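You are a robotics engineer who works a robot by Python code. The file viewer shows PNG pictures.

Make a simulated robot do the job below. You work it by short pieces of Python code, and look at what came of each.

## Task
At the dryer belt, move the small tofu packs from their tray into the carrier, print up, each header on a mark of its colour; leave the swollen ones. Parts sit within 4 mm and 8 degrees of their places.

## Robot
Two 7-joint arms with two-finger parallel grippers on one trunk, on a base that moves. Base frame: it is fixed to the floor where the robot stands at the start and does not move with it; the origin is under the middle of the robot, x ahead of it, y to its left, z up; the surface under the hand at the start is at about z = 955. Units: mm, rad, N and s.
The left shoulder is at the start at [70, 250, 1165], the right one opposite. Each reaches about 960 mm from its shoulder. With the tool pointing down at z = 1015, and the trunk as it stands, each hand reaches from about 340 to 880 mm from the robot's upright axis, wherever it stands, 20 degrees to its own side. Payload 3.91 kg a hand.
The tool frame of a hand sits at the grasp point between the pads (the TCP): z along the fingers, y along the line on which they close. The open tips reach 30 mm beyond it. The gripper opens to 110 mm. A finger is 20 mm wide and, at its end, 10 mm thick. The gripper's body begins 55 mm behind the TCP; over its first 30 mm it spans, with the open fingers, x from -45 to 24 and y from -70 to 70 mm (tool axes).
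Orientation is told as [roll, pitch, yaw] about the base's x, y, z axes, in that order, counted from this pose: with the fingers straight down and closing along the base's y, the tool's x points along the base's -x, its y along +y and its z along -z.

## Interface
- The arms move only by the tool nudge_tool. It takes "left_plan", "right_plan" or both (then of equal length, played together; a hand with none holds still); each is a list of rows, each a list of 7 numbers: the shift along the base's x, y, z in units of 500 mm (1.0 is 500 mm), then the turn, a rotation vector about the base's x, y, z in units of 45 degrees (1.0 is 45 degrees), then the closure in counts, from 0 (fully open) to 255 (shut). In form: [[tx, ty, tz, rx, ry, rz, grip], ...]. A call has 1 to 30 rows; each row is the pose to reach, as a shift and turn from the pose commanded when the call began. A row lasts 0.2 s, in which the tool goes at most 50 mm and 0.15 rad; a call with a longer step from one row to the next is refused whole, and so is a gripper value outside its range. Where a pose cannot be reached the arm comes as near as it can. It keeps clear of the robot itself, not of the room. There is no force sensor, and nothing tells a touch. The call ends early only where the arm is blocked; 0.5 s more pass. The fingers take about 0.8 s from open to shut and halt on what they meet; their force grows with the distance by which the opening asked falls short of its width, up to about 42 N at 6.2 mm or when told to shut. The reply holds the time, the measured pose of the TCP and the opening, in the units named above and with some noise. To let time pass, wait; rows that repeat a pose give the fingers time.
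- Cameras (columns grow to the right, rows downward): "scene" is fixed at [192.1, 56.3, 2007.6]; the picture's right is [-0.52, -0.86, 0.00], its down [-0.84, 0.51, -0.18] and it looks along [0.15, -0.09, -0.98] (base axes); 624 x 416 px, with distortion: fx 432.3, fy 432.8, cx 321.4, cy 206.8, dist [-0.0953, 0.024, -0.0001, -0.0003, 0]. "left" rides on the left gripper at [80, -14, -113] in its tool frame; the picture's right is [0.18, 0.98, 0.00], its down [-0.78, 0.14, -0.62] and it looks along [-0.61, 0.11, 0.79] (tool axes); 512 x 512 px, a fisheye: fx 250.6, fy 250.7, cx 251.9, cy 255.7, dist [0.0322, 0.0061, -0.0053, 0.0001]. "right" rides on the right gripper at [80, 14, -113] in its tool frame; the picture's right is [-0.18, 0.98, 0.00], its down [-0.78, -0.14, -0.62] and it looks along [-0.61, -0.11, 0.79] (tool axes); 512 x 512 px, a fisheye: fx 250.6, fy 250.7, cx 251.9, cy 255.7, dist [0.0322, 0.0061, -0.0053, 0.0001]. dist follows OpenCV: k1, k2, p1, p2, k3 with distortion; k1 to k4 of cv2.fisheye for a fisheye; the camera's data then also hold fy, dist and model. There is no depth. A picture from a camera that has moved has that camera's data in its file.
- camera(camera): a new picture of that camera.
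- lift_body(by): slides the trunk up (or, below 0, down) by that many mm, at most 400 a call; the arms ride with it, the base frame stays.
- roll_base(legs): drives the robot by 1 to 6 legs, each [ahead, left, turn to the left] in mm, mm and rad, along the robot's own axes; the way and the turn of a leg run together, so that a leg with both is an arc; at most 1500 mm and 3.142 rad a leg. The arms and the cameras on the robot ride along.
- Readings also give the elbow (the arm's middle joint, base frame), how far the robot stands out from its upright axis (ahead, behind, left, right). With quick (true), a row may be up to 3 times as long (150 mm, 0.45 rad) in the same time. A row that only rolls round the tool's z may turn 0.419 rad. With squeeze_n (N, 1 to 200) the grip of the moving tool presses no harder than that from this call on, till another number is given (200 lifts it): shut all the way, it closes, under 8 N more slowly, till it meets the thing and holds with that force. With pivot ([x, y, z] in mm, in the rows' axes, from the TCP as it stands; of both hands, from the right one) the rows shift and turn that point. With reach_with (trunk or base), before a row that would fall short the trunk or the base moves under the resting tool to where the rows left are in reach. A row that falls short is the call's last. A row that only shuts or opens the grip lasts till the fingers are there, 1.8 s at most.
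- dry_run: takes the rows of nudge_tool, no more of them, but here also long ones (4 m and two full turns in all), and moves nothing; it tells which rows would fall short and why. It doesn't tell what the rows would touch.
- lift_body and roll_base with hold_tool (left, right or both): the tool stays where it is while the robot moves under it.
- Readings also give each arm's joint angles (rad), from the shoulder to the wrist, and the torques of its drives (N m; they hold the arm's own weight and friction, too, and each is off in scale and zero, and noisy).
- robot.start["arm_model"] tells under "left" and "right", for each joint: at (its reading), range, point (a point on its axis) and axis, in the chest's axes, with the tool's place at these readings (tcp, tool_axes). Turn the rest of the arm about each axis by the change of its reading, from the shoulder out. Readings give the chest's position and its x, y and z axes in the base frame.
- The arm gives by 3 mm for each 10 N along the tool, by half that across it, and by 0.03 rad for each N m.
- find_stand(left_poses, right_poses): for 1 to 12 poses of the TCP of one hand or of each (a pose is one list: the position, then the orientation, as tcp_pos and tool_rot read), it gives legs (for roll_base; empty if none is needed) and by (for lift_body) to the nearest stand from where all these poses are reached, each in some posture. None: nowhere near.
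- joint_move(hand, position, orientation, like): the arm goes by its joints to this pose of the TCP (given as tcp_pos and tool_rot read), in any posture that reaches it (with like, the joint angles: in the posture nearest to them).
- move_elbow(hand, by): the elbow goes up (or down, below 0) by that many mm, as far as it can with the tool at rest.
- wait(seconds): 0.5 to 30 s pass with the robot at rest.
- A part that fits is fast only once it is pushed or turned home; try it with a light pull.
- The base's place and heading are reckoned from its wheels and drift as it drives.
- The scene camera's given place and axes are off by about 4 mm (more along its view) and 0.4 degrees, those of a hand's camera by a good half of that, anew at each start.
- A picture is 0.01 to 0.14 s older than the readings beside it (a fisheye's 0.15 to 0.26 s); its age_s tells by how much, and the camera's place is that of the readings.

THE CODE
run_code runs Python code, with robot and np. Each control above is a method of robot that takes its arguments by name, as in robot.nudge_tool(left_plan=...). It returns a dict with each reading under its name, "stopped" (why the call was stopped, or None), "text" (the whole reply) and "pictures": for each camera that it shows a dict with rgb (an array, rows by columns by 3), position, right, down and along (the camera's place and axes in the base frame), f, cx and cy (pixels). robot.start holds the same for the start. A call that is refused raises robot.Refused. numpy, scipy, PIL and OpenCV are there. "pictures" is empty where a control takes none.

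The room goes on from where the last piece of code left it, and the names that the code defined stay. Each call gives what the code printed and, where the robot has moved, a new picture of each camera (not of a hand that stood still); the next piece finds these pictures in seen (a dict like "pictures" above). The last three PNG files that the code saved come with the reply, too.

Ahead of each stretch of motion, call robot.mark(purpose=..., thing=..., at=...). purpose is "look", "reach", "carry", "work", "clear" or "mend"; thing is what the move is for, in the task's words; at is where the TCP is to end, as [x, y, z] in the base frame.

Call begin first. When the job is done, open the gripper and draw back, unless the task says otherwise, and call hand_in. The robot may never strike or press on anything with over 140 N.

Request:
begin()

```text
The code runs in /workdir/runs/start0.
time_s: 0.0
left_tcp_pos: [620.4, 261.6, 1219.4]
left_tool_rot: [0.001, 0.002, -0.001]
left_gripper_width: 110.2
left_joint angles: [1.829, 0.703, -1.307, 1.471, -1.403, 2.012, -2.311]
left_joint torques: [18.26, -2.38, 4.85, -1.47, -0.02, 0.1, -0.04]
left_elbow: [378.4, 495.2, 1251.6]
right_tcp_pos: [480.6, -144.7, 1274.6]
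right_tool_rot: [0.0, 0.0, 0.001]
right_gripper_width: 110.2
right_joint angles: [1.965, 0.609, -1.244, 1.784, -1.098, 2.011, -1.805]
right_joint torques: [21.17, -1.45, 9.19, -3.22, -0.04, 0.23, 0.08]
right_elbow: [379.7, -466.3, 1301.0]
trunk travel left (down, up): [-600.0, 340.0]
robot x, y, heading: [2.4, 2.2, 0.003]
stands out: [678.0, 290.0, 576.0, 542.0]
chest position: [4.8, 0.9, 1164.6]
chest axes: [[1.0, 0.0, -0.0041], [0.0, 1.0, -0.0003], [0.0041, 0.0003, 1.0]]
at 0 s; pictures: scene, right, left
```

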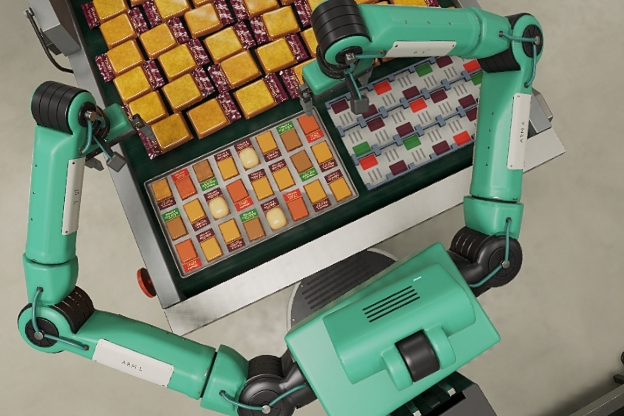

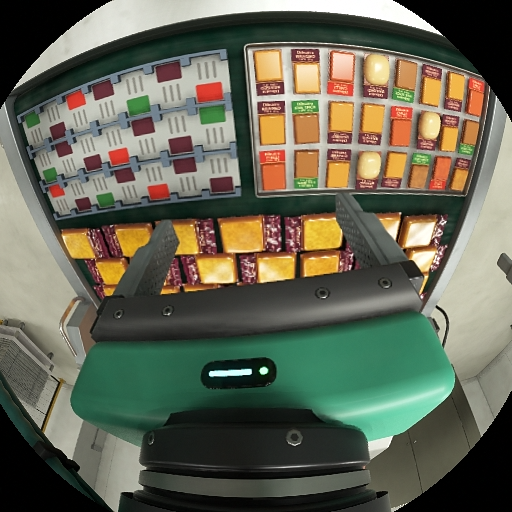

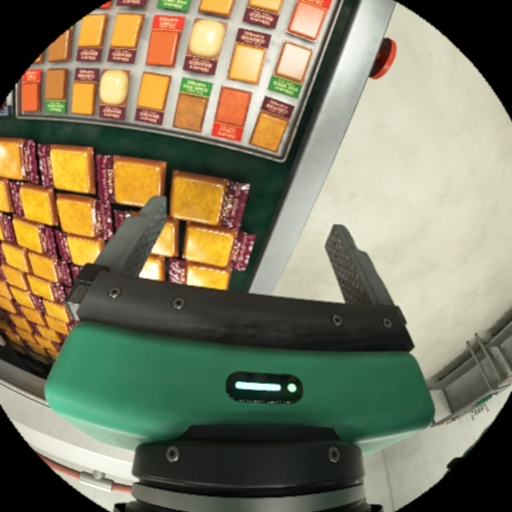

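```python
import numpy as np, cv2
from PIL import Image
S=robot.start
print(S.keys())
for k,p in S['pictures'].items():
    print(k,{a:(b if a!='rgb' else b.shape) for a,b in p.items()})
print(S['arm_model'])
print(S['text'])
def sv(name,rgb,box=None,sc=3):
    im=Image.fromarray(rgb)
    if box: im=im.crop(box)
    im=im.resize((im.width*sc,im.height*sc),Image.LANCZOS); im.save(name)
sv('a.png',S['pictures']['scene']['rgb'],(130,30,510,300),4)
sv('b.png',S['pictures']['right']['rgb'],(0,20,512,260),3)
sv('c.png',S['pictures']['left']['rgb'],(0,0,400,260),3)
```

```text
dict_keys(['stopped', 'text', 'time_s', 'left_tcp_pos', 'left_tool_rot', 'left_gripper_width', 'left_joint angles', 'left_joint torques', 'left_elbow', 'right_tcp_pos', 'right_tool_rot', 'right_gripper_width', 'right_joint angles', 'right_joint torques', 'right_elbow', 'trunk travel left (down, up)', 'robot x, y, heading', 'stands out', 'chest position', 'chest axes', 'pictures', 'arm_model'])
scene {'position': array([ 192.1,   56.3, 2007.6]), 'right': array([-0.517, -0.856,  0.   ]), 'down': array([-0.8424,  0.5088, -0.1773]), 'along': array([ 0.1518, -0.0917, -0.9842]), 'f': 432.3, 'cx': 321.4, 'cy': 206.8, 'fy': 432.8, 'dist': array([-0.0953,  0.024 , -0.0001, -0.0003,  0.    ]), 'model': 'radial', 'age_s': 0.05, 'rgb': (416, 624, 3)}
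right {'position': array([ 398.6, -132.1, 1388.3]), 'right': array([ 1.777e-01,  9.841e-01, -6.000e-04]), 'down': array([ 0.7772, -0.1399,  0.6134]), 'along': array([ 0.6036, -0.1095, -0.7897]), 'f': 250.6, 'cx': 251.9, 'cy': 255.7, 'fy': 250.7, 'dist': array([ 0.0322,  0.0061, -0.0053,  0.0001]), 'model': 'fisheye', 'age_s': 0.222, 'rgb': (512, 512, 3)}
left {'position': array([ 540.3,  248.2, 1333.2]), 'right': array([-1.789e-01,  9.839e-01,  9.000e-04]), 'down': array([0.7756, 0.1405, 0.6154]), 'along': array([ 0.6053,  0.1108, -0.7882]), 'f': 250.6, 'cx': 251.9, 'cy': 255.7, 'fy': 250.7, 'dist': array([ 0.0322,  0.0061, -0.0053,  0.0001]), 'model': 'fisheye', 'age_s': 0.23, 'rgb': (512, 512, 3)}
{'left': {'at': [1.82911, 0.70354, -1.30743, 1.47061, -1.40359, 2.01167, -2.31012], 'range': [[-1.15192, 2.96706], [-0.40143, 2.56563], [-2.56563, 2.56563], [0.03491, 2.51327], [-2.86234, 2.86234], [-2.00713, 2.00713], [-3.00197, 3.00197]], 'point': [[65.2, 174.1, 0.7], [65.2, 249.7, 0.7], [153.6, 327.3, 24.4], [370.5, 493.7, 88.1], [455.9, 428.9, 142.3], [608.6, 260.9, 250.7], [609.0, 260.9, 195.7]], 'axis': [[0.0, -1.0, -0.0003], [-0.2594, -0.0003, 0.9658], [-0.7365, -0.6469, -0.198], [0.4131, -0.1982, -0.8889], [-0.6067, 0.668, -0.4309], [0.7385, 0.6743, 0.0055], [-0.0072, -0.0002, 1.0]], 'slides': [False, False, False, False, False, False, False], 'tcp': [610.0, 260.9, 60.7], 'tool_axes': [[-1.0, -0.0006, -0.0072], [-0.0006, 1.0, 0.0002], [0.0072, 0.0002, -1.0]]}, 'right': {'at': [1.96594, 0.60877, -1.24512, 1.78425, -1.09746, 2.00975, -1.80415], 'range': [[-1.15192, 2.96706], [-0.40143, 2.56563], [-2.56563, 2.56563], [0.03491, 2.51327], [-2.86234, 2.86234], [-2.00713, 2.00713], [-3.00197, 3.00197]], 'point': [[65.2, -174.7, 0.6], [65.2, -250.3, 0.5], [155.9, -319.0, 38.8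], [375.1, -463.6, 138.1], [415.8, -367.2, 197.0], [467.7, -145.6, 304.3], [468.1, -145.6, 249.3]], 'axis': [[0.0, -1.0, -0.0003], [0.3887, 0.0003, -0.9214], [0.7559, -0.5719, 0.3187], [-0.5368, -0.2627, 0.8017], [0.2062, 0.8806, 0.4266], [-0.9729, 0.2312, -0.007], [0.0072, 0.0002, -1.0]], 'slides': [False, False, False, False, False, False, False], 'tcp': [469.1, -145.6, 114.3], 'tool_axes': [[-1.0, 0.0, -0.0072], [0.0, 1.0, 0.0001], [0.0072, 0.0002, -1.0]]}}
time_s: 0.0
left_tcp_pos: [620.4, 261.6, 1219.4]
left_tool_rot: [0.001, 0.002, -0.001]
left_gripper_width: 110.2
left_joint angles: [1.829, 0.703, -1.307, 1.471, -1.403, 2.012, -2.311]
left_joint torques: [18.26, -2.38, 4.85, -1.47, -0.02, 0.1, -0.04]
left_elbow: [378.4, 495.2, 1251.6]
right_tcp_pos: [480.6, -144.7, 1274.6]
right_tool_rot: [0.0, 0.0, 0.001]
right_gripper_width: 110.2
right_joint angles: [1.965, 0.609, -1.244, 1.784, -1.098, 2.011, -1.805]
right_joint torques: [21.17, -1.45, 9.19, -3.22, -0.04, 0.23, 0.08]
right_elbow: [379.7, -466.3, 1301.0]
trunk travel left (down, up): [-600.0, 340.0]
robot x, y, heading: [2.4, 2.2, 0.003]
stands out: [678.0, 290.0, 576.0, 542.0]
chest position: [4.8, 0.9, 1164.6]
chest axes: [[1.0, 0.0, -0.0041], [0.0, 1.0, -0.0003], [0.0041, 0.0003, 1.0]]
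at 0 s; pictures: a.png, b.png, c.png
```

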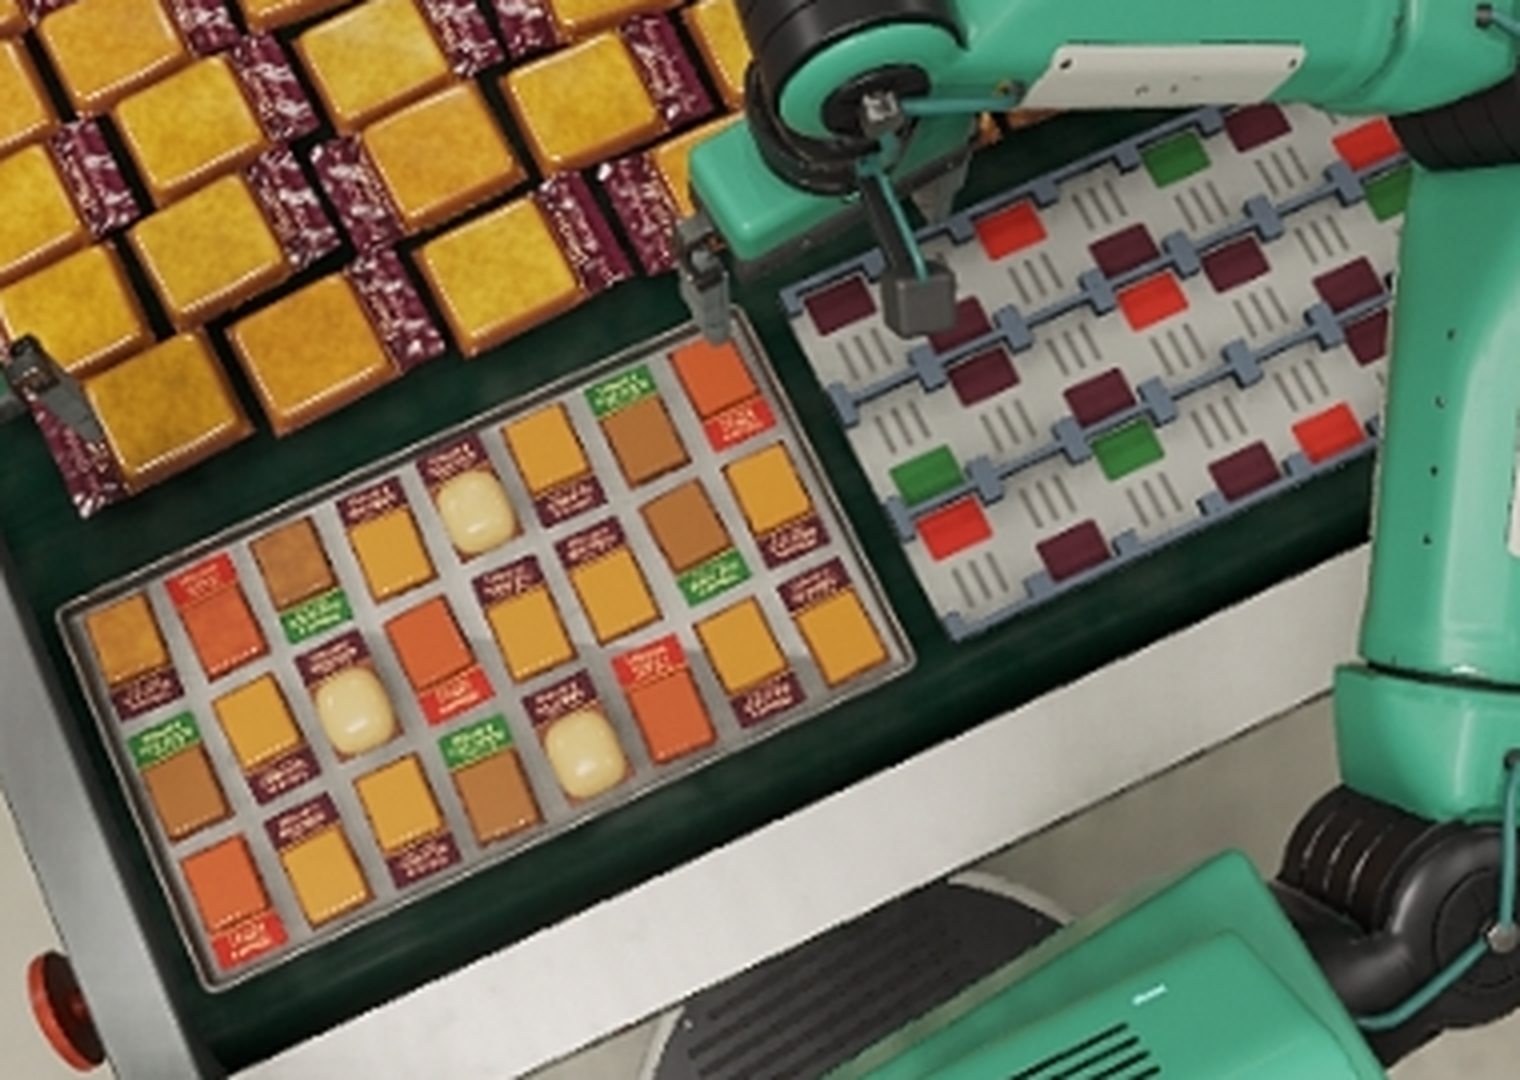

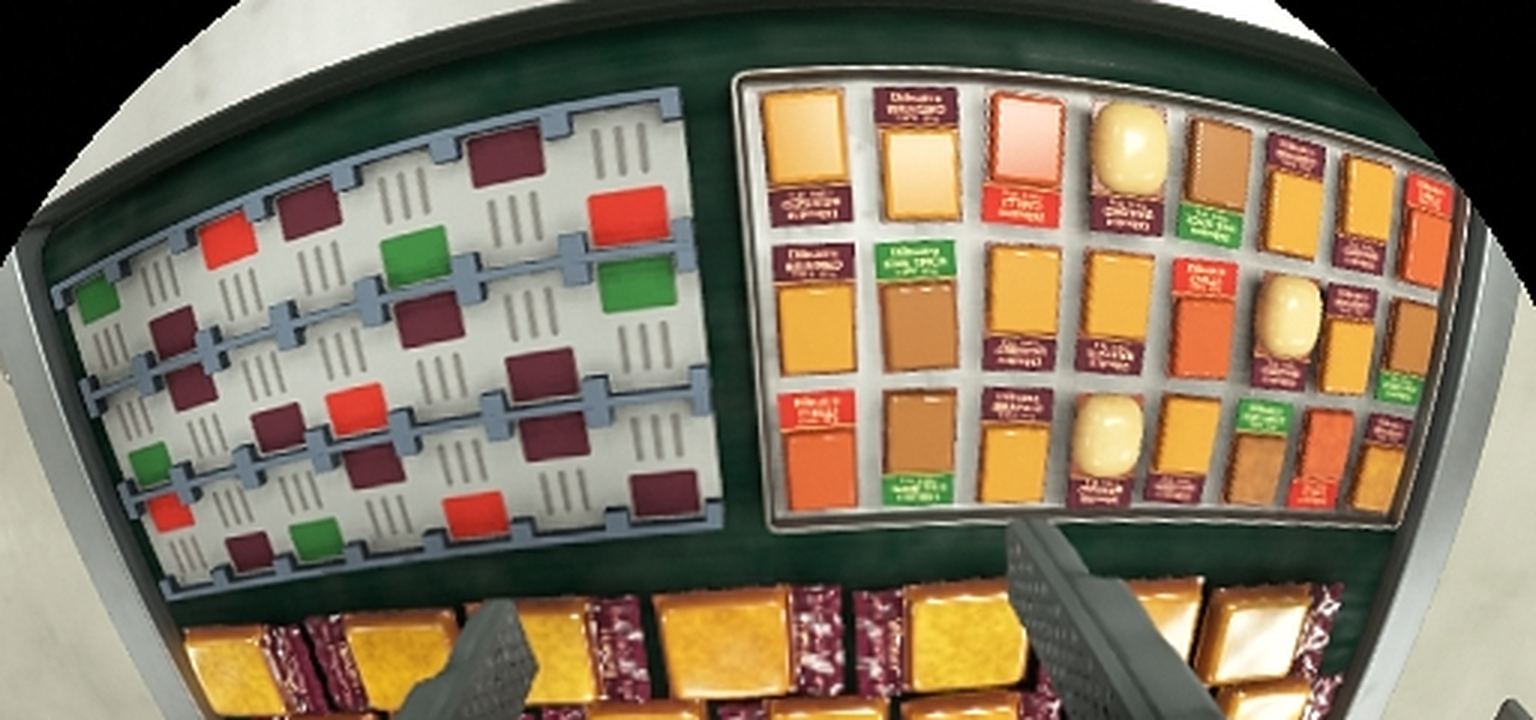

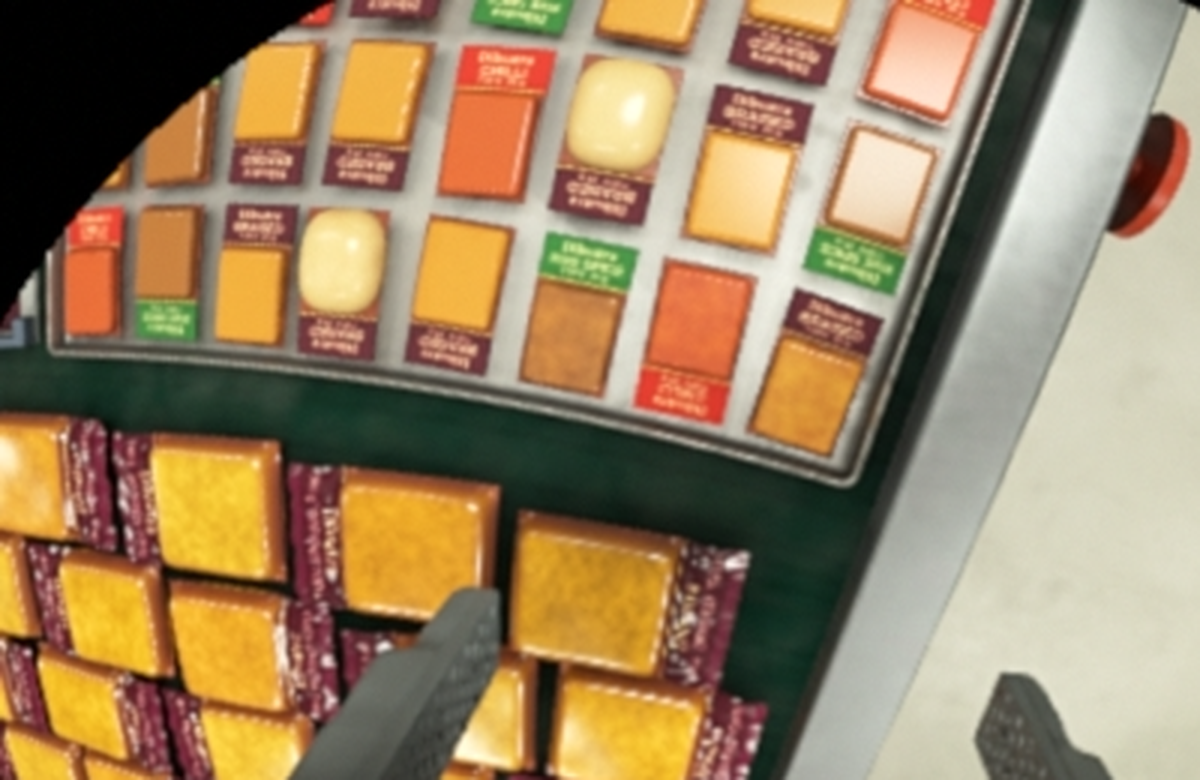

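```python
def proj(p,P):
    P=np.asarray(P,float); d=P-p['position']
    x=d@p['right']; y=d@p['down']; z=d@p['along']
    k=p['dist']
    if p['model']=='fisheye':
        r=np.hypot(x,y); th=np.arctan2(r,z)
        td=th*(1+k[0]*th**2+k[1]*th**4+k[2]*th**6+k[3]*th**8)
        s=td/np.maximum(r,1e-9); u=x*s; v=y*s
    else:
        a=x/z;b=y/z;r2=a*a+b*b
        s=1+k[0]*r2+k[1]*r2**2+k[4]*r2**3
        u=a*s+2*k[2]*a*b+k[3]*(r2+2*a*a); v=b*s+k[2]*(r2+2*b*b)+2*k[3]*a*b
    return np.stack([p['f']*u+p['cx'],p['fy']*v+p['cy']],-1)
def ray(p,uv):
    uv=np.asarray(uv,float).reshape(-1,1,2)
    K=np.array([[p['f'],0,p['cx']],[0,p['fy'],p['cy']],[0,0,1]])
    if p['model']=='fisheye':
        a=(uv[:,0,0]-p['cx'])/p['f']; b=(uv[:,0,1]-p['cy'])/p['fy']
        td=np.hypot(a,b); th=td.copy(); k=p['dist']
        for _ in range(20):
            th=td/(1+k[0]*th**2+k[1]*th**4+k[2]*th**6+k[3]*th**8)
        s=np.sin(th)/np.maximum(td,1e-9)
        c=np.stack([a*s,b*s,np.cos(th)],-1)
    else:
        n=cv2.undistortPoints(uv,K,np.array(p['dist']))[:,0]
        c=np.c_[n,np.ones(len(n))]
    d=c[:,:1]*p['right']+c[:,1:2]*p['down']+c[:,2:]*p['along']
    return d/np.linalg.norm(d,axis=1,keepdims=True)
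def hit(p,uv,z):
    d=ray(p,uv); t=(z-p['position'][2])/d[:,2]
    return p['position']+d*t[:,None]
def ortho(p,z,xr,yr,sc=2,grid=None):
    # picture: up = +x, left = +y
    xs=xr[1]-(np.arange(int((xr[1]-xr[0])*sc))+.5)/sc
    ys=yr[1]-(np.arange(int((yr[1]-yr[0])*sc))+.5)/sc
    X,Y=np.meshgrid(xs,ys,indexing='ij')
    uv=proj(p,np.stack([X,Y,np.full_like(X,z)],-1)).astype(np.float32)
    im=cv2.remap(p['rgb'],uv[...,0],uv[...,1],cv2.INTER_CUBIC)
    if grid:
        im=im.copy()
        for x in range(int(np.ceil(xr[0]/grid))*grid,int(xr[1]),grid):
            r=int((xr[1]-x)*sc); cv2.line(im,(0,r),(12,r),(0,255,255),1); cv2.putText(im,str(x),(14,r+4),0,.4,(0,255,255),1)
        for y in range(int(np.ceil(yr[0]/grid))*grid,int(yr[1]),grid):
            c=int((yr[1]-y)*sc); cv2.line(im,(c,0),(c,12),(0,255,255),1); cv2.putText(im,str(y),(c-12,24),0,.4,(0,255,255),1)
    return im
P0=S['pictures']
for k,n in zip(['scene','right','left'],'abc'):
    Image.fromarray(ortho(P0[k],955,(250,650),(-550,400),1.7,50)).save(n+'.png')
```

```text
at 0 s; pictures: a.png, b.png, c.png
```

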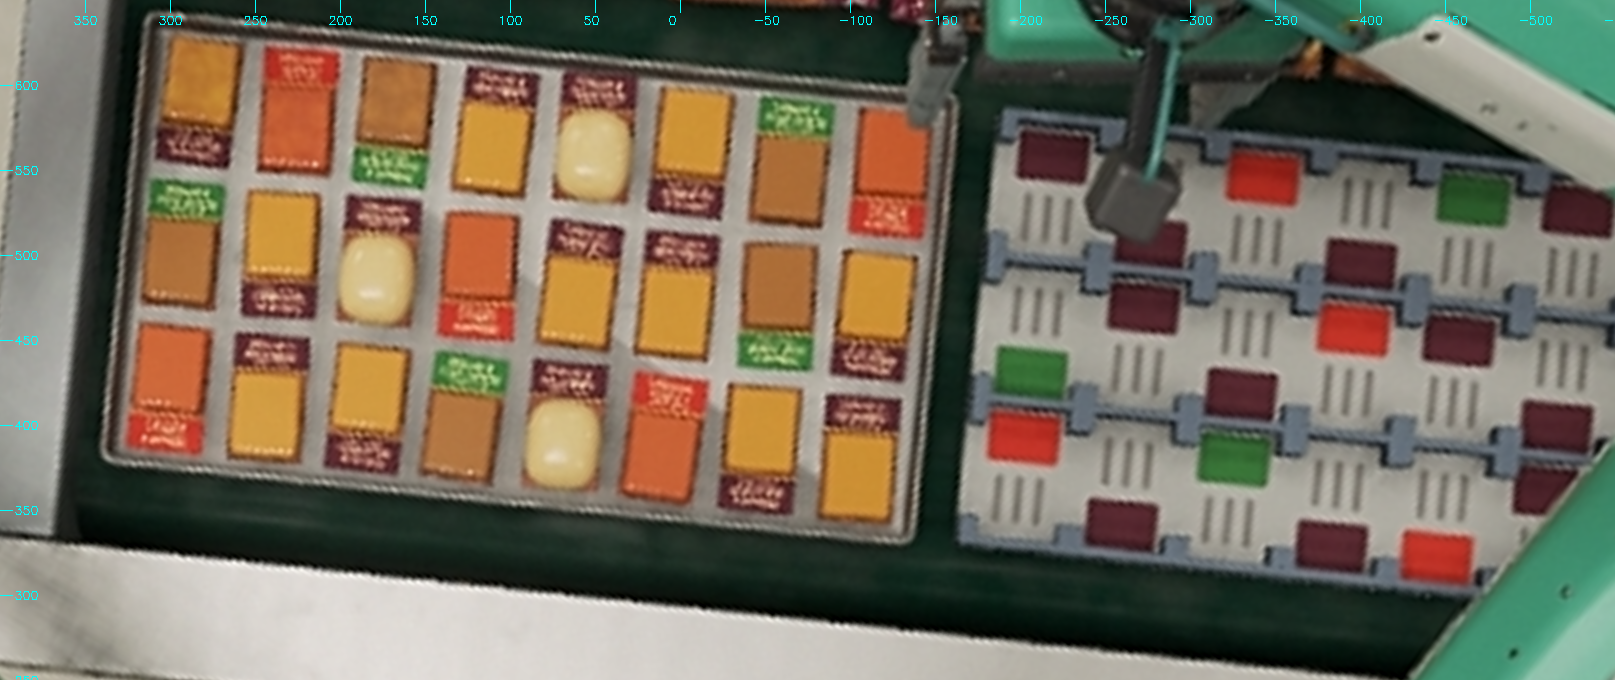

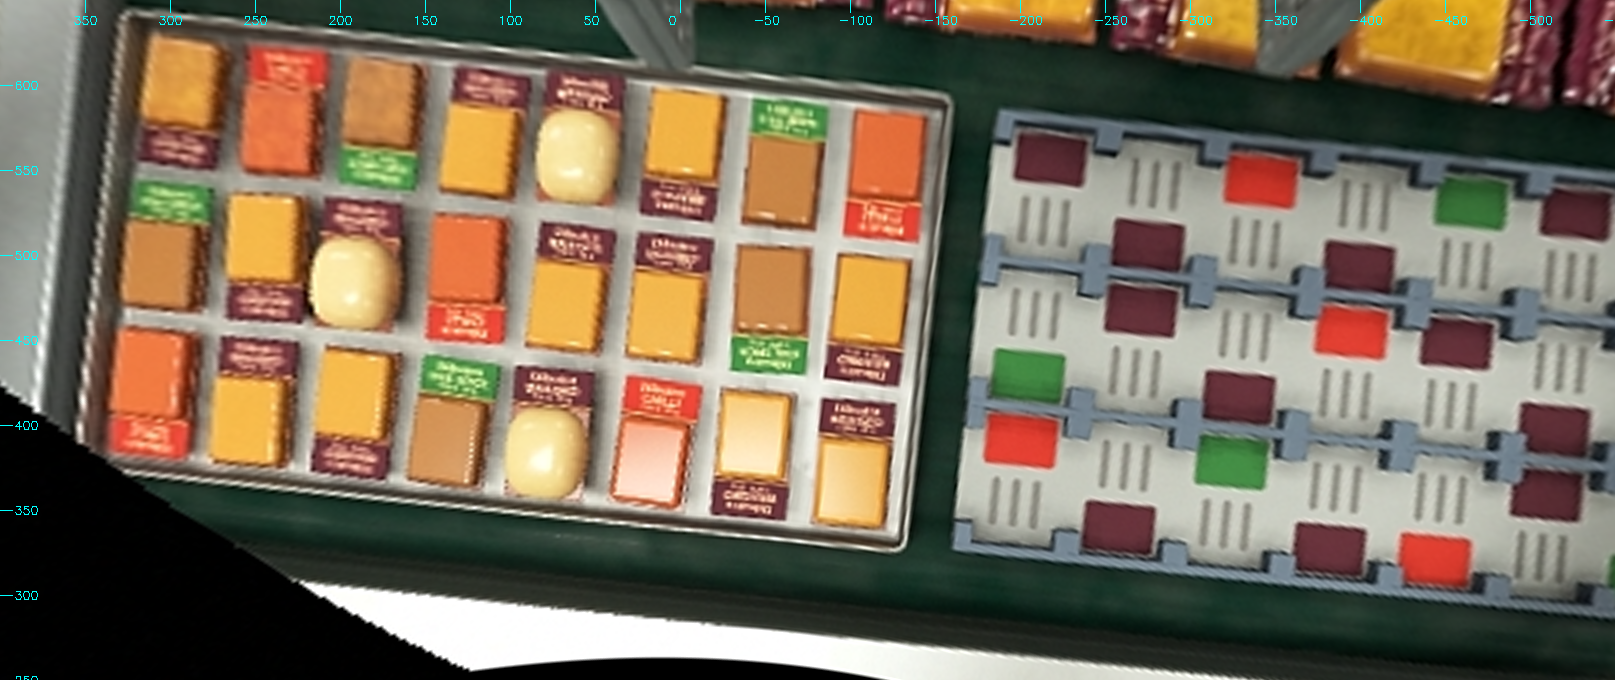

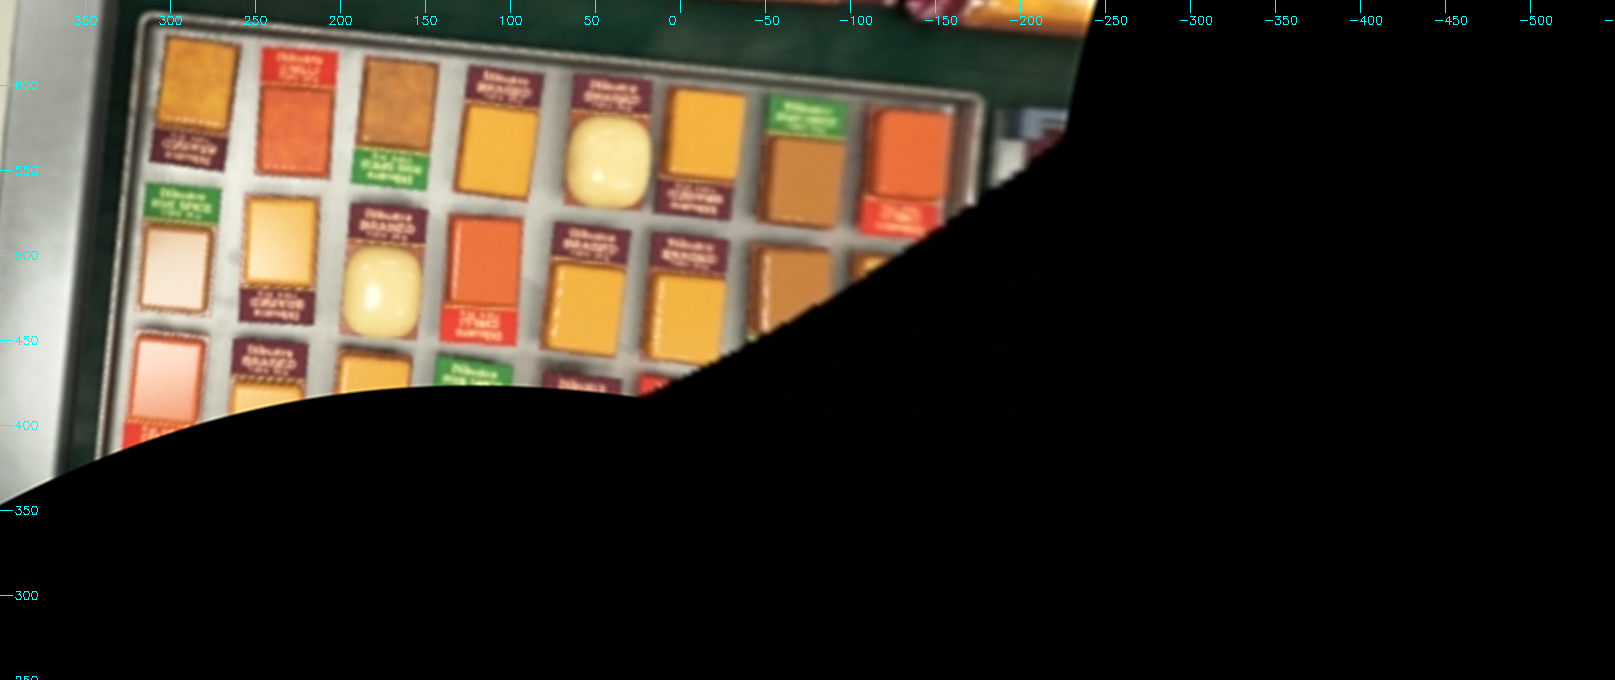

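```python
r=robot.camera(camera='right'); print(r.keys(), r['text'])
def snap(cam,n=6):
    ps=[robot.camera(camera=cam)['pictures'][cam] for _ in range(n)]
    p=dict(ps[-1]); p['rgb']=np.clip(np.mean([q['rgb'] for q in ps],0)+.5,0,255).astype(np.uint8)
    for k in ['position','right','down','along']: p[k]=np.mean([q[k] for q in ps],0)
    return p
A0={c:snap(c) for c in ['scene','right','left']}
for c in A0: print(c,A0[c]['position'],A0[c]['along'])
Image.fromarray(ortho(A0['right'],960,(270,620),(-640,-140),3.2,50)).save('a.png')
Image.fromarray(ortho(A0['right'],965,(310,650),(-180,350),3,50)).save('b.png')
sv('c.png',A0['right']['rgb'],(130,30,370,210),6)
```

```text
dict_keys(['stopped', 'text', 'taken', 'pictures']) taken
scene [ 192.1   56.3 2007.6] [ 0.1518 -0.0917 -0.9842]
right [ 398.6 -132.1 1388.3] [ 0.6036 -0.1095 -0.7897]
left [ 540.3  248.2 1333.2] [ 0.6053  0.1108 -0.7882]
at 0 s; pictures: a.png, b.png, c.png
```

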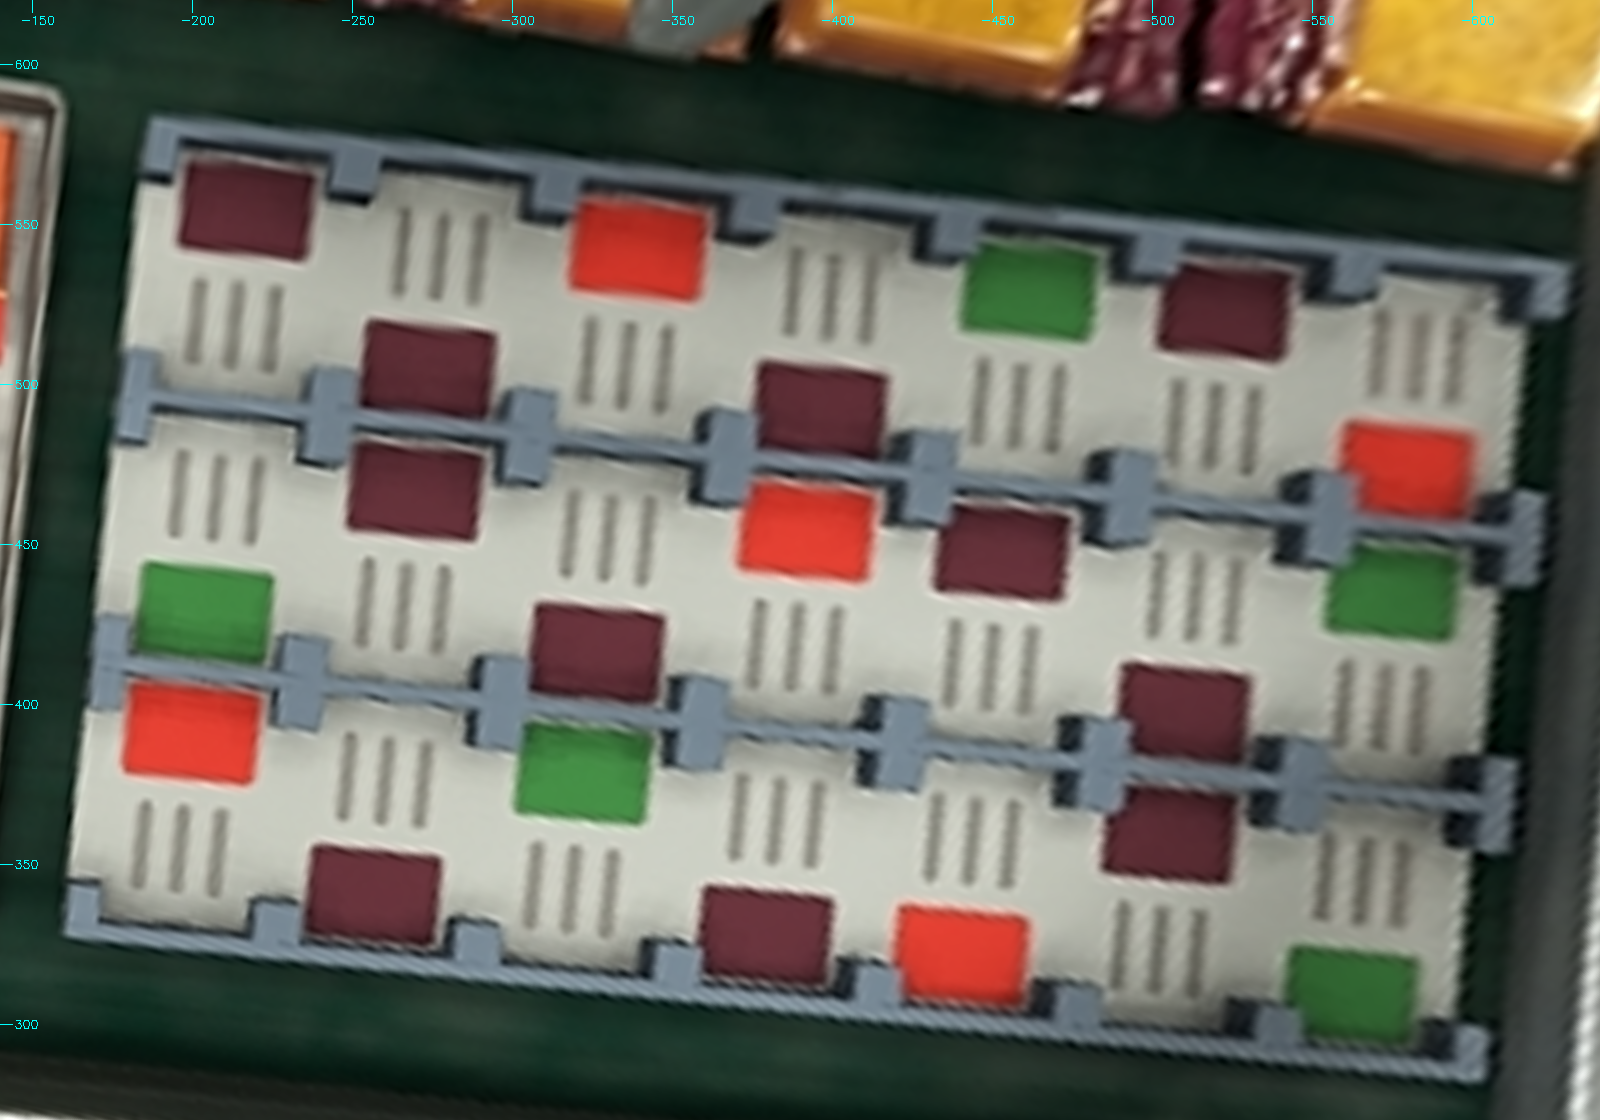

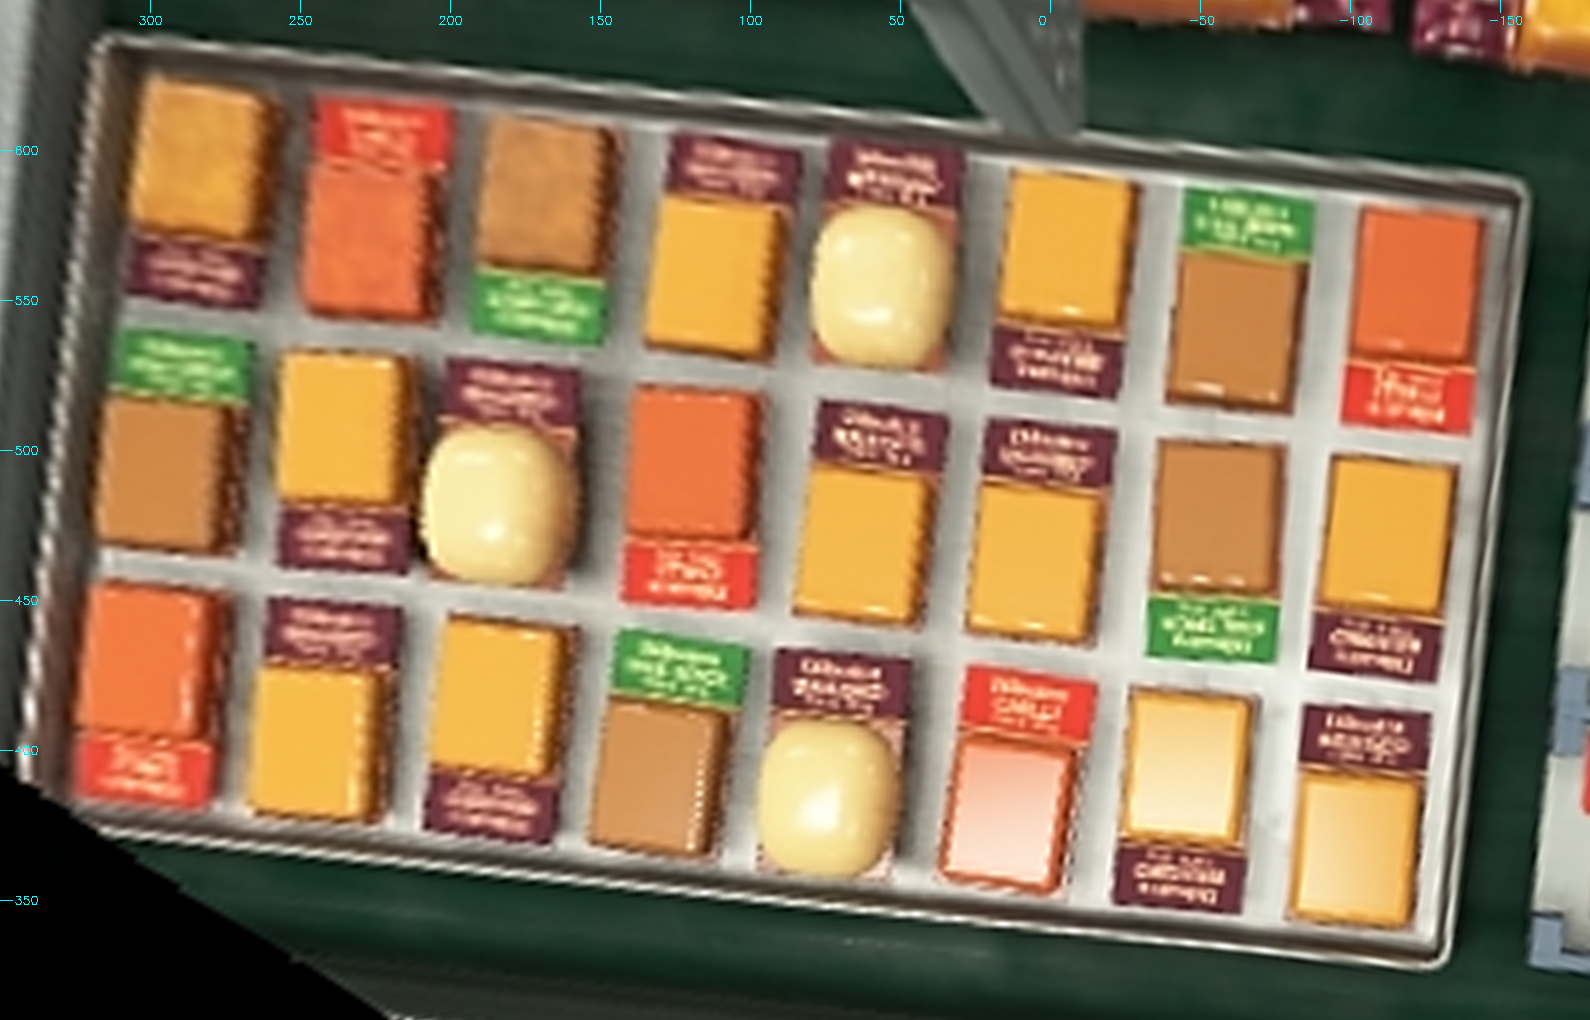

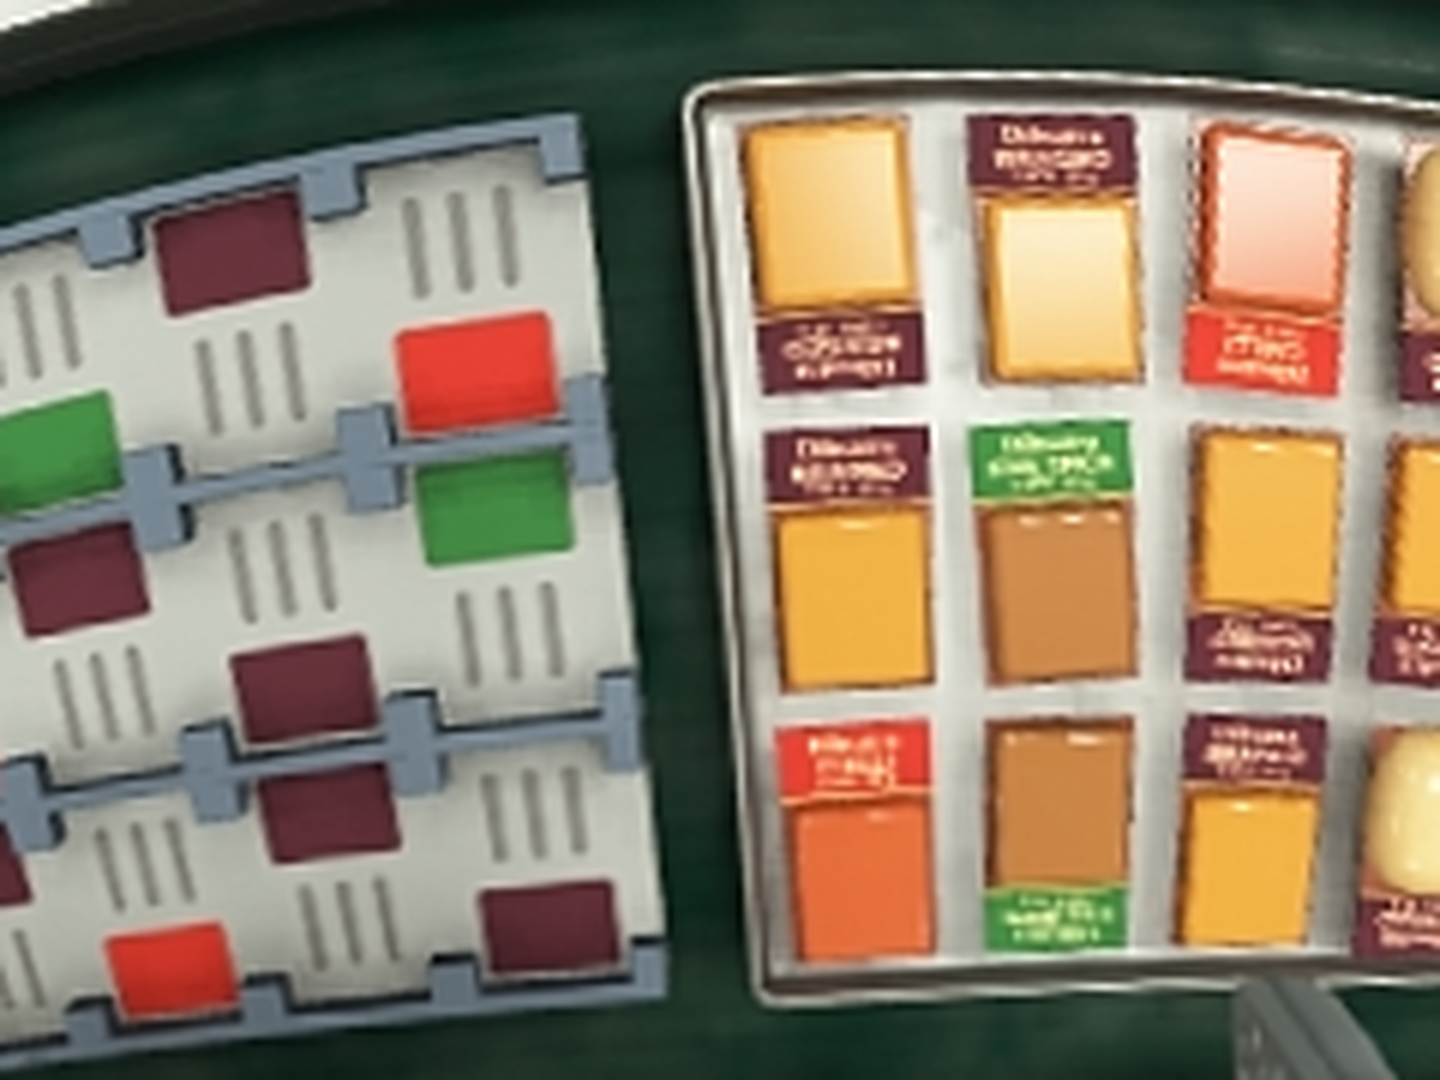

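```python
from scipy.spatial.transform import Rotation as Rot
from scipy.optimize import least_squares
TR={'F':['pD','rU','gD','pU','sU','pD','gU','rD'],'M':['gU','pD','sU','rD','pU','pU','gD','pD'],'N':['rD','pU','pD','gU','sU','rU','pD','pU']}
CA={'F':['pU','pD','rU','pD','gU','pU','rD'],'M':['gD','pU','pD','rU','pU','pD','gU'],'N':['rU','pD','gU','pD','rD','pU','gD']}
def patch(p,c,z,yaw,hx,hy,sc=4):
    a=hx-(np.arange(int(2*hx*sc))+.5)/sc; b=hy-(np.arange(int(2*hy*sc))+.5)/sc
    A,B=np.meshgrid(a,b,indexing='ij'); cs,sn=np.cos(yaw),np.sin(yaw)
    P=np.stack([c[0]+cs*A-sn*B,c[1]+sn*A+cs*B,np.full_like(A,z)],-1)
    uv=proj(p,P).astype(np.float32)
    return cv2.remap(p['rgb'],uv[...,0],uv[...,1],cv2.INTER_CUBIC),P,uv
# rough centres from the picture (right cam, z=965, 3 px/mm)
px={'F':[(200,192),(376,210),(545,230),(722,247),(888,255),(1064,283),(1240,298),(1415,320)],
    'M':[(175,442),(350,460),(505,472),(695,495),(870,513),(1043,530),(1218,550),(1385,567)],
    'N':[(152,695),(325,710),(498,728),(668,742),(835,763),(1017,778),(1186,800),(1360,816)]}
packs={}
for r_ in px:
    for i,(u,v) in enumerate(px[r_]):
        packs[r_+str(i)]=dict(c=np.array([650-v/3,350-u/3]),col=TR[r_][i][0],d=1 if TR[r_][i][1]=='U' else -1,yaw=-0.09)
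def tri(ps,uvs):
    A=np.zeros((3,3));b=np.zeros(3)
    for p,uv in zip(ps,uvs):
        d=ray(p,uv)[0]; M=np.eye(3)-np.outer(d,d); A+=M;b+=M@p['position']
    X=np.linalg.solve(A,b)
    return X,[np.round(proj(p,X)-uv,2) for p,uv in zip(ps,uvs)]
def match(pa,pb,c,z,yaw,hx,hy,s=14,sc=4):
    a,_,_=patch(pa,c,z,yaw,hx,hy,sc); b,_,_=patch(pb,c,z,yaw,hx+s,hy+s,sc)
    a=cv2.GaussianBlur(a.astype(np.float32),(0,0),3);b=cv2.GaussianBlur(b.astype(np.float32),(0,0),3)
    m=cv2.matchTemplate(b,a,cv2.TM_CCOEFF_NORMED); _,mx,_,(j,i)=cv2.minMaxLoc(m)
    di=dj=0
    if 0<i<m.shape[0]-1 and 0<j<m.shape[1]-1:
        di=.5*(m[i-1,j]-m[i+1,j])/(m[i-1,j]-2*m[i,j]+m[i+1,j]); dj=.5*(m[i,j-1]-m[i,j+1])/(m[i,j-1]-2*m[i,j]+m[i,j+1])
    da=s-(i+di)/sc; db=s-(j+dj)/sc; cs,sn=np.cos(yaw),np.sin(yaw)
    return np.array([c[0]+cs*da-sn*db,c[1]+sn*da+cs*db,z]),mx
for k,q in packs.items():
    h=q['c']+q['d']*27*np.array([np.cos(-.09),np.sin(-.09)])
    uvr=proj(A0['right'],[*h,965]); out=[]
    for c in ['scene','left']:
        X,mx=match(A0['right'],A0[c],h,965,-.09,13,25)
        T,e=tri([A0['right'],A0[c]],[uvr,proj(A0[c],X)])
        out.append(f"{c} {np.round(T,1)} {mx:.2f} {e[0]}")
    print(k,out)
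def rows_to(cur,tgt,dyaw=0,g=0):
    d=(np.array(tgt)-np.array(cur))/500
    return [[*d,0,0,dyaw/(np.pi/4),g]]
for t in [(420,305,995),(590,285,995),(378,-103,995),(330,-570,995),(500,-585,995)]:
    r=robot.dry_run(right_plan=rows_to(S['right_tcp_pos'],t,-.09)); print(t,r['text'])
```

```text
F0 ['scene [559.8 285.8 965.2] 0.72 [0.02 0.36]', 'left [562.  291.  959.4] 0.66 [-0.12  0.34]']
F1 ['scene [607.5 221.9 965.5] 0.49 [-0.01  0.38]', 'left [610.3 225.2 961.2] 0.41 [-0.18  0.67]']
F2 ['scene [546.8 170.4 965.8] 0.57 [0.03 0.33]', 'left [548.7 172.9 961.6] 0.51 [-0.16  0.54]']
F3 ['scene [594.7 106.3 966.2] 0.83 [-0.01  0.32]', 'left [597.5 108.4 962.1] 0.88 [-0.16  0.73]']
F4 ['scene [587.7  46.8 975.9] 0.71 [-0.01  0.38]', 'left [590.9  48.8 970.7] 0.86 [-0.15  0.8 ]']
F5 ['scene [528.4  -3.2 968.2] 0.88 [0.05 0.31]', 'left [530.8  -2.1 963.2] 0.88 [-0.17  0.83]']
F6 ['scene [577.1 -66.3 968.1] 0.86 [-0.02  0.43]', 'left [582.3 -65.1 958.3] 0.34 [-0.15  1.  ]']
F7 ['scene [ 515.3 -119.4  970.4] 0.90 [0.05 0.19]', 'left [ 519.9 -119.4  957.3] 0.22 [-0.12  0.72]']
M0 ['scene [530.5 290.6 963.8] 0.68 [0.03 0.24]', 'left [531.8 296.1 958.1] 0.59 [-0.    0.06]']
M1 ['scene [470.1 235.3 965.8] 0.81 [0.06 0.23]', 'left [470.8 238.9 961.2] 0.78 [-0.06  0.17]']
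M2 ['scene [516.6 170.9 976.5] 0.70 [0.03 0.18]', 'left [519.1 174.9 970.4] 0.53 [-0.19  0.56]']
M3 ['scene [458.1 119.9 966.5] 0.86 [0.04 0.13]', 'left [459.2 122.1 962.3] 0.89 [-0.14  0.39]']
M4 ['scene [505.9  56.7 967.2] 0.90 [0.06 0.31]', 'left [507.9  58.3 962.5] 0.89 [-0.2   0.76]']
M5 ['scene [500.   -1.  968.1] 0.93 [0.07 0.27]', 'left [5.024e+02 1.000e-01 9.628e+02] 0.77 [-0.22  0.94]']
M6 ['scene [439.5 -54.2 968.5] 0.94 [0.01 0.05]', 'left [435.4 -53.7 973. ] 0.17 [ 0.59 -2.27]']
M7 ['scene [ 433.8 -109.5  969.4] 0.91 [-0.01  0.02]', 'left [ 428.3 -108.4  980.3] 0.19 [ 0.65 -2.97]']
N0 ['scene [391.8 301.6 965.4] 0.70 [0.07 0.21]', 'left [395.7 313.2 950.2] 0.29 [-1.26  1.9 ]']
N1 ['scene [440.5 238.4 966.2] 0.85 [0.06 0.21]', 'left [441.4 242.2 961.1] 0.64 [-0.18  0.37]']
N2 ['scene [380.7 185.4 966.5] 0.85 [0.05 0.1 ]', 'left [383.7 198.  946.2] 0.00 [-1.04  2.  ]']
N3 ['scene [429.8 123.8 967.1] 0.89 [0.08 0.22]', 'left [431.9 126.8 960.3] 0.55 [-0.43  1.07]']
N4 ['scene [422.4  64.6 975. ] 0.80 [0.1  0.22]', 'left [416.9  77.2 954.9] 0.47 [ 1.5  -3.52]']
N5 ['scene [417.7   8.1 966.7] 0.87 [0.07 0.14]', 'left [419.9  10.  958.1] 0.36 [-0.37  1.25]']
N6 ['scene [356.5 -43.5 967. ] 0.83 [-0.09 -0.06]', 'left [359.4 -41.4 948.9] 0.00 [-0.73  2.79]']
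N7 ['scene [ 404.8 -106.1  969.2] 0.93 [-0.02  0.  ]', 'left [ 401.2 -105.1  976.8] 0.23 [ 0.53 -2.34]']
(420, 305, 995) right hand would fall short: row 1 (row 1: joint 2 at its end (1 is at the shoulder); short by 9.0 mm and 0.0 rad; no clear posture reaches the last pose from here; it does with the base 71.0 mm ahead and 71.0 to the left; it does with the tool turned by [0.209, 0.175, 0.0] rad about the base axes; with reach_with the robot looks for a place from which the rows are in reach)
(590, 285, 995) right hand would fall short: row 1 (row 1: the arm would meet the other arm; short by 107.0 mm and 0.017 rad; no clear posture reaches the last pose from here; it does with the base 100.0 mm ahead and 0.0 to the left; it does with the tool turned by [0.175, -0.209, 0.0] rad about the base axes; with reach_with the robot looks for a place from which the rows are in reach)
(378, -103, 995) every row is in reach
(330, -570, 995) every row is in reach
(500, -585, 995) every row is in reach
at 0 s; pictures: scene
```

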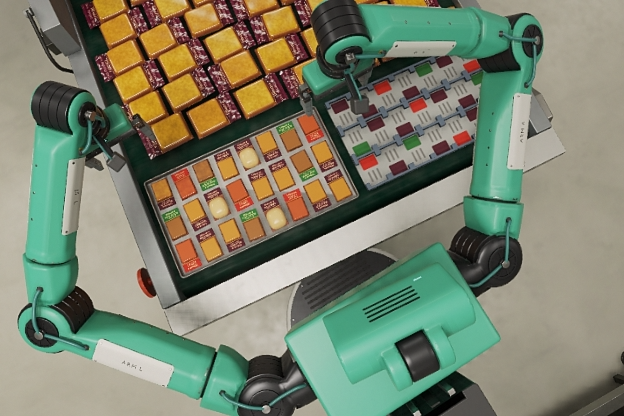

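```python
cy,sy=np.cos(-.092),np.sin(-.092)
cells={}
for ri,r_ in enumerate('FMN'):
    for i in range(7):
        o=np.array([537,-215.])+np.array([cy,sy])*(-83*ri)+np.array([-sy,cy])*(-61.3*i)
        cells[r_+str(i)]=dict(c=o,col=CA[r_][i][0],d=1 if CA[r_][i][1]=='U' else -1,yaw=-.092)
def dr(h,t,dy=-.09):
    r=robot.dry_run(**{h+'_plan':rows_to(S[h+'_tcp_pos'],t,dy)}); return r['text']
for k,q in cells.items():
    if int(k[1])<5:
        t=[*(q['c']-q['d']*np.array([10,0])),992]
        print('L',k,np.round(t),dr('left',t)[:170])
for k,q in packs.items():
    if int(k[1])<4:
        t=[*(q['c']-q['d']*np.array([10,0])),992]
        print('R',k,np.round(t),dr('right',t)[:170])
for k in ['N0','N1','N2','N3']:
    q=packs[k]; t=[*(q['c']-q['d']*np.array([10,0])),992]
    print('L',k,np.round(t),dr('left',t)[:170])
for k in ['N5','N6','N7']:
    q=packs[k]; t=[*(q['c']-q['d']*np.array([10,0])),992]
    print('R',k,np.round(t),dr('right',t)[:170])
```

```text
L F0 [ 527. -215.  992.] every row is in reach
L F1 [ 541. -276.  992.] every row is in reach
L F2 [ 516. -337.  992.] left hand would fall short: row 1 (row 1: the arm would meet the other arm; short by 185.0 mm and 0.017 rad; no clear posture reaches the last pose from here; it does wit
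L F3 [ 530. -398.  992.] left hand would fall short: row 1 (row 1: the arm would meet the other arm; short by 209.0 mm and 0.017 rad; no clear posture reaches the last pose from here; it does wit
L F4 [ 504. -459.  992.] left hand would fall short: row 1 (row 1: the arm would meet the other arm; short by 309.0 mm and 0.035 rad; no clear posture reaches the last pose from here; it does wit
L M0 [ 464. -207.  992.] left hand would fall short: row 1 (row 1: the arm would meet the other arm; short by 190.0 mm and 0.017 rad; another posture of the arm reaches the last pose; with reach_
L M1 [ 439. -268.  992.] left hand would fall short: row 1 (row 1: the arm would meet the other arm; short by 261.0 mm and 0.035 rad; another posture of the arm reaches the last pose; with reach_
L M2 [ 453. -329.  992.] left hand would fall short: row 1 (row 1: the arm would meet the other arm; short by 303.0 mm and 0.035 rad; no clear posture reaches the last pose from here; it does wit
L M3 [ 427. -390.  992.] left hand would fall short: row 1 (row 1: the arm would meet the other arm; short by 373.0 mm and 0.035 rad; no clear posture reaches the last pose from here; it does wit
L M4 [ 422. -452.  992.] left hand would fall short: row 1 (row 1: the arm would meet the other arm; short by 426.0 mm and 0.052 rad; no clear posture reaches the last pose from here; it does wit
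L N0 [ 362. -200.  992.] left hand would fall short: row 1 (row 1: the arm would meet the other arm; short by 204.0 mm and 0.035 rad; another posture of the arm reaches the last pose; with reach_
L N1 [ 376. -261.  992.] left hand would fall short: row 1 (row 1: the arm would meet the other arm; short by 272.0 mm and 0.035 rad; another posture of the arm reaches the last pose; with reach_
L N2 [ 350. -322.  992.] left hand would fall short: row 1 (row 1: the arm would meet the other arm; short by 339.0 mm and 0.035 rad; no clear posture reaches the last pose from here; it does wit
L N3 [ 365. -383.  992.] left hand would fall short: row 1 (row 1: the arm would meet the other arm; short by 395.0 mm and 0.052 rad; no clear posture reaches the last pose from here; it does wit
L N4 [ 359. -444.  992.] left hand would fall short: row 1 (row 1: the arm would meet the other arm; short by 453.0 mm and 0.052 rad; no clear posture reaches the last pose from here; it does wit
R F0 [596. 283. 992.] right hand would fall short: row 1 (row 1: the arm would meet the other arm; short by 124.0 mm and 0.017 rad; no clear posture reaches the last pose from here; it does wi
R F1 [570. 225. 992.] every row is in reach
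R F2 [583. 168. 992.] every row is in reach
R F3 [558. 109. 992.] every row is in reach
R M0 [493. 292. 992.] every row is in reach
R M1 [507. 233. 992.] every row is in reach
R M2 [483. 182. 992.] every row is in reach
R M3 [495. 118. 992.] every row is in reach
R N0 [428. 299. 992.] every row is in reach
R N1 [403. 242. 992.] every row is in reach
R N2 [417. 184. 992.] every row is in reach
R N3 [393. 127. 992.] every row is in reach
L N0 [428. 299. 992.] every row is in reach
L N1 [403. 242. 992.] every row is in reach
L N2 [417. 184. 992.] every row is in reach
L N3 [393. 127. 992.] every row is in reach
R N5 [381.  11. 992.] every row is in reach
R N6 [393. -45. 992.] every row is in reach
R N7 [ 368. -103.  992.] every row is in reach
at 0 s; pictures: scene
```

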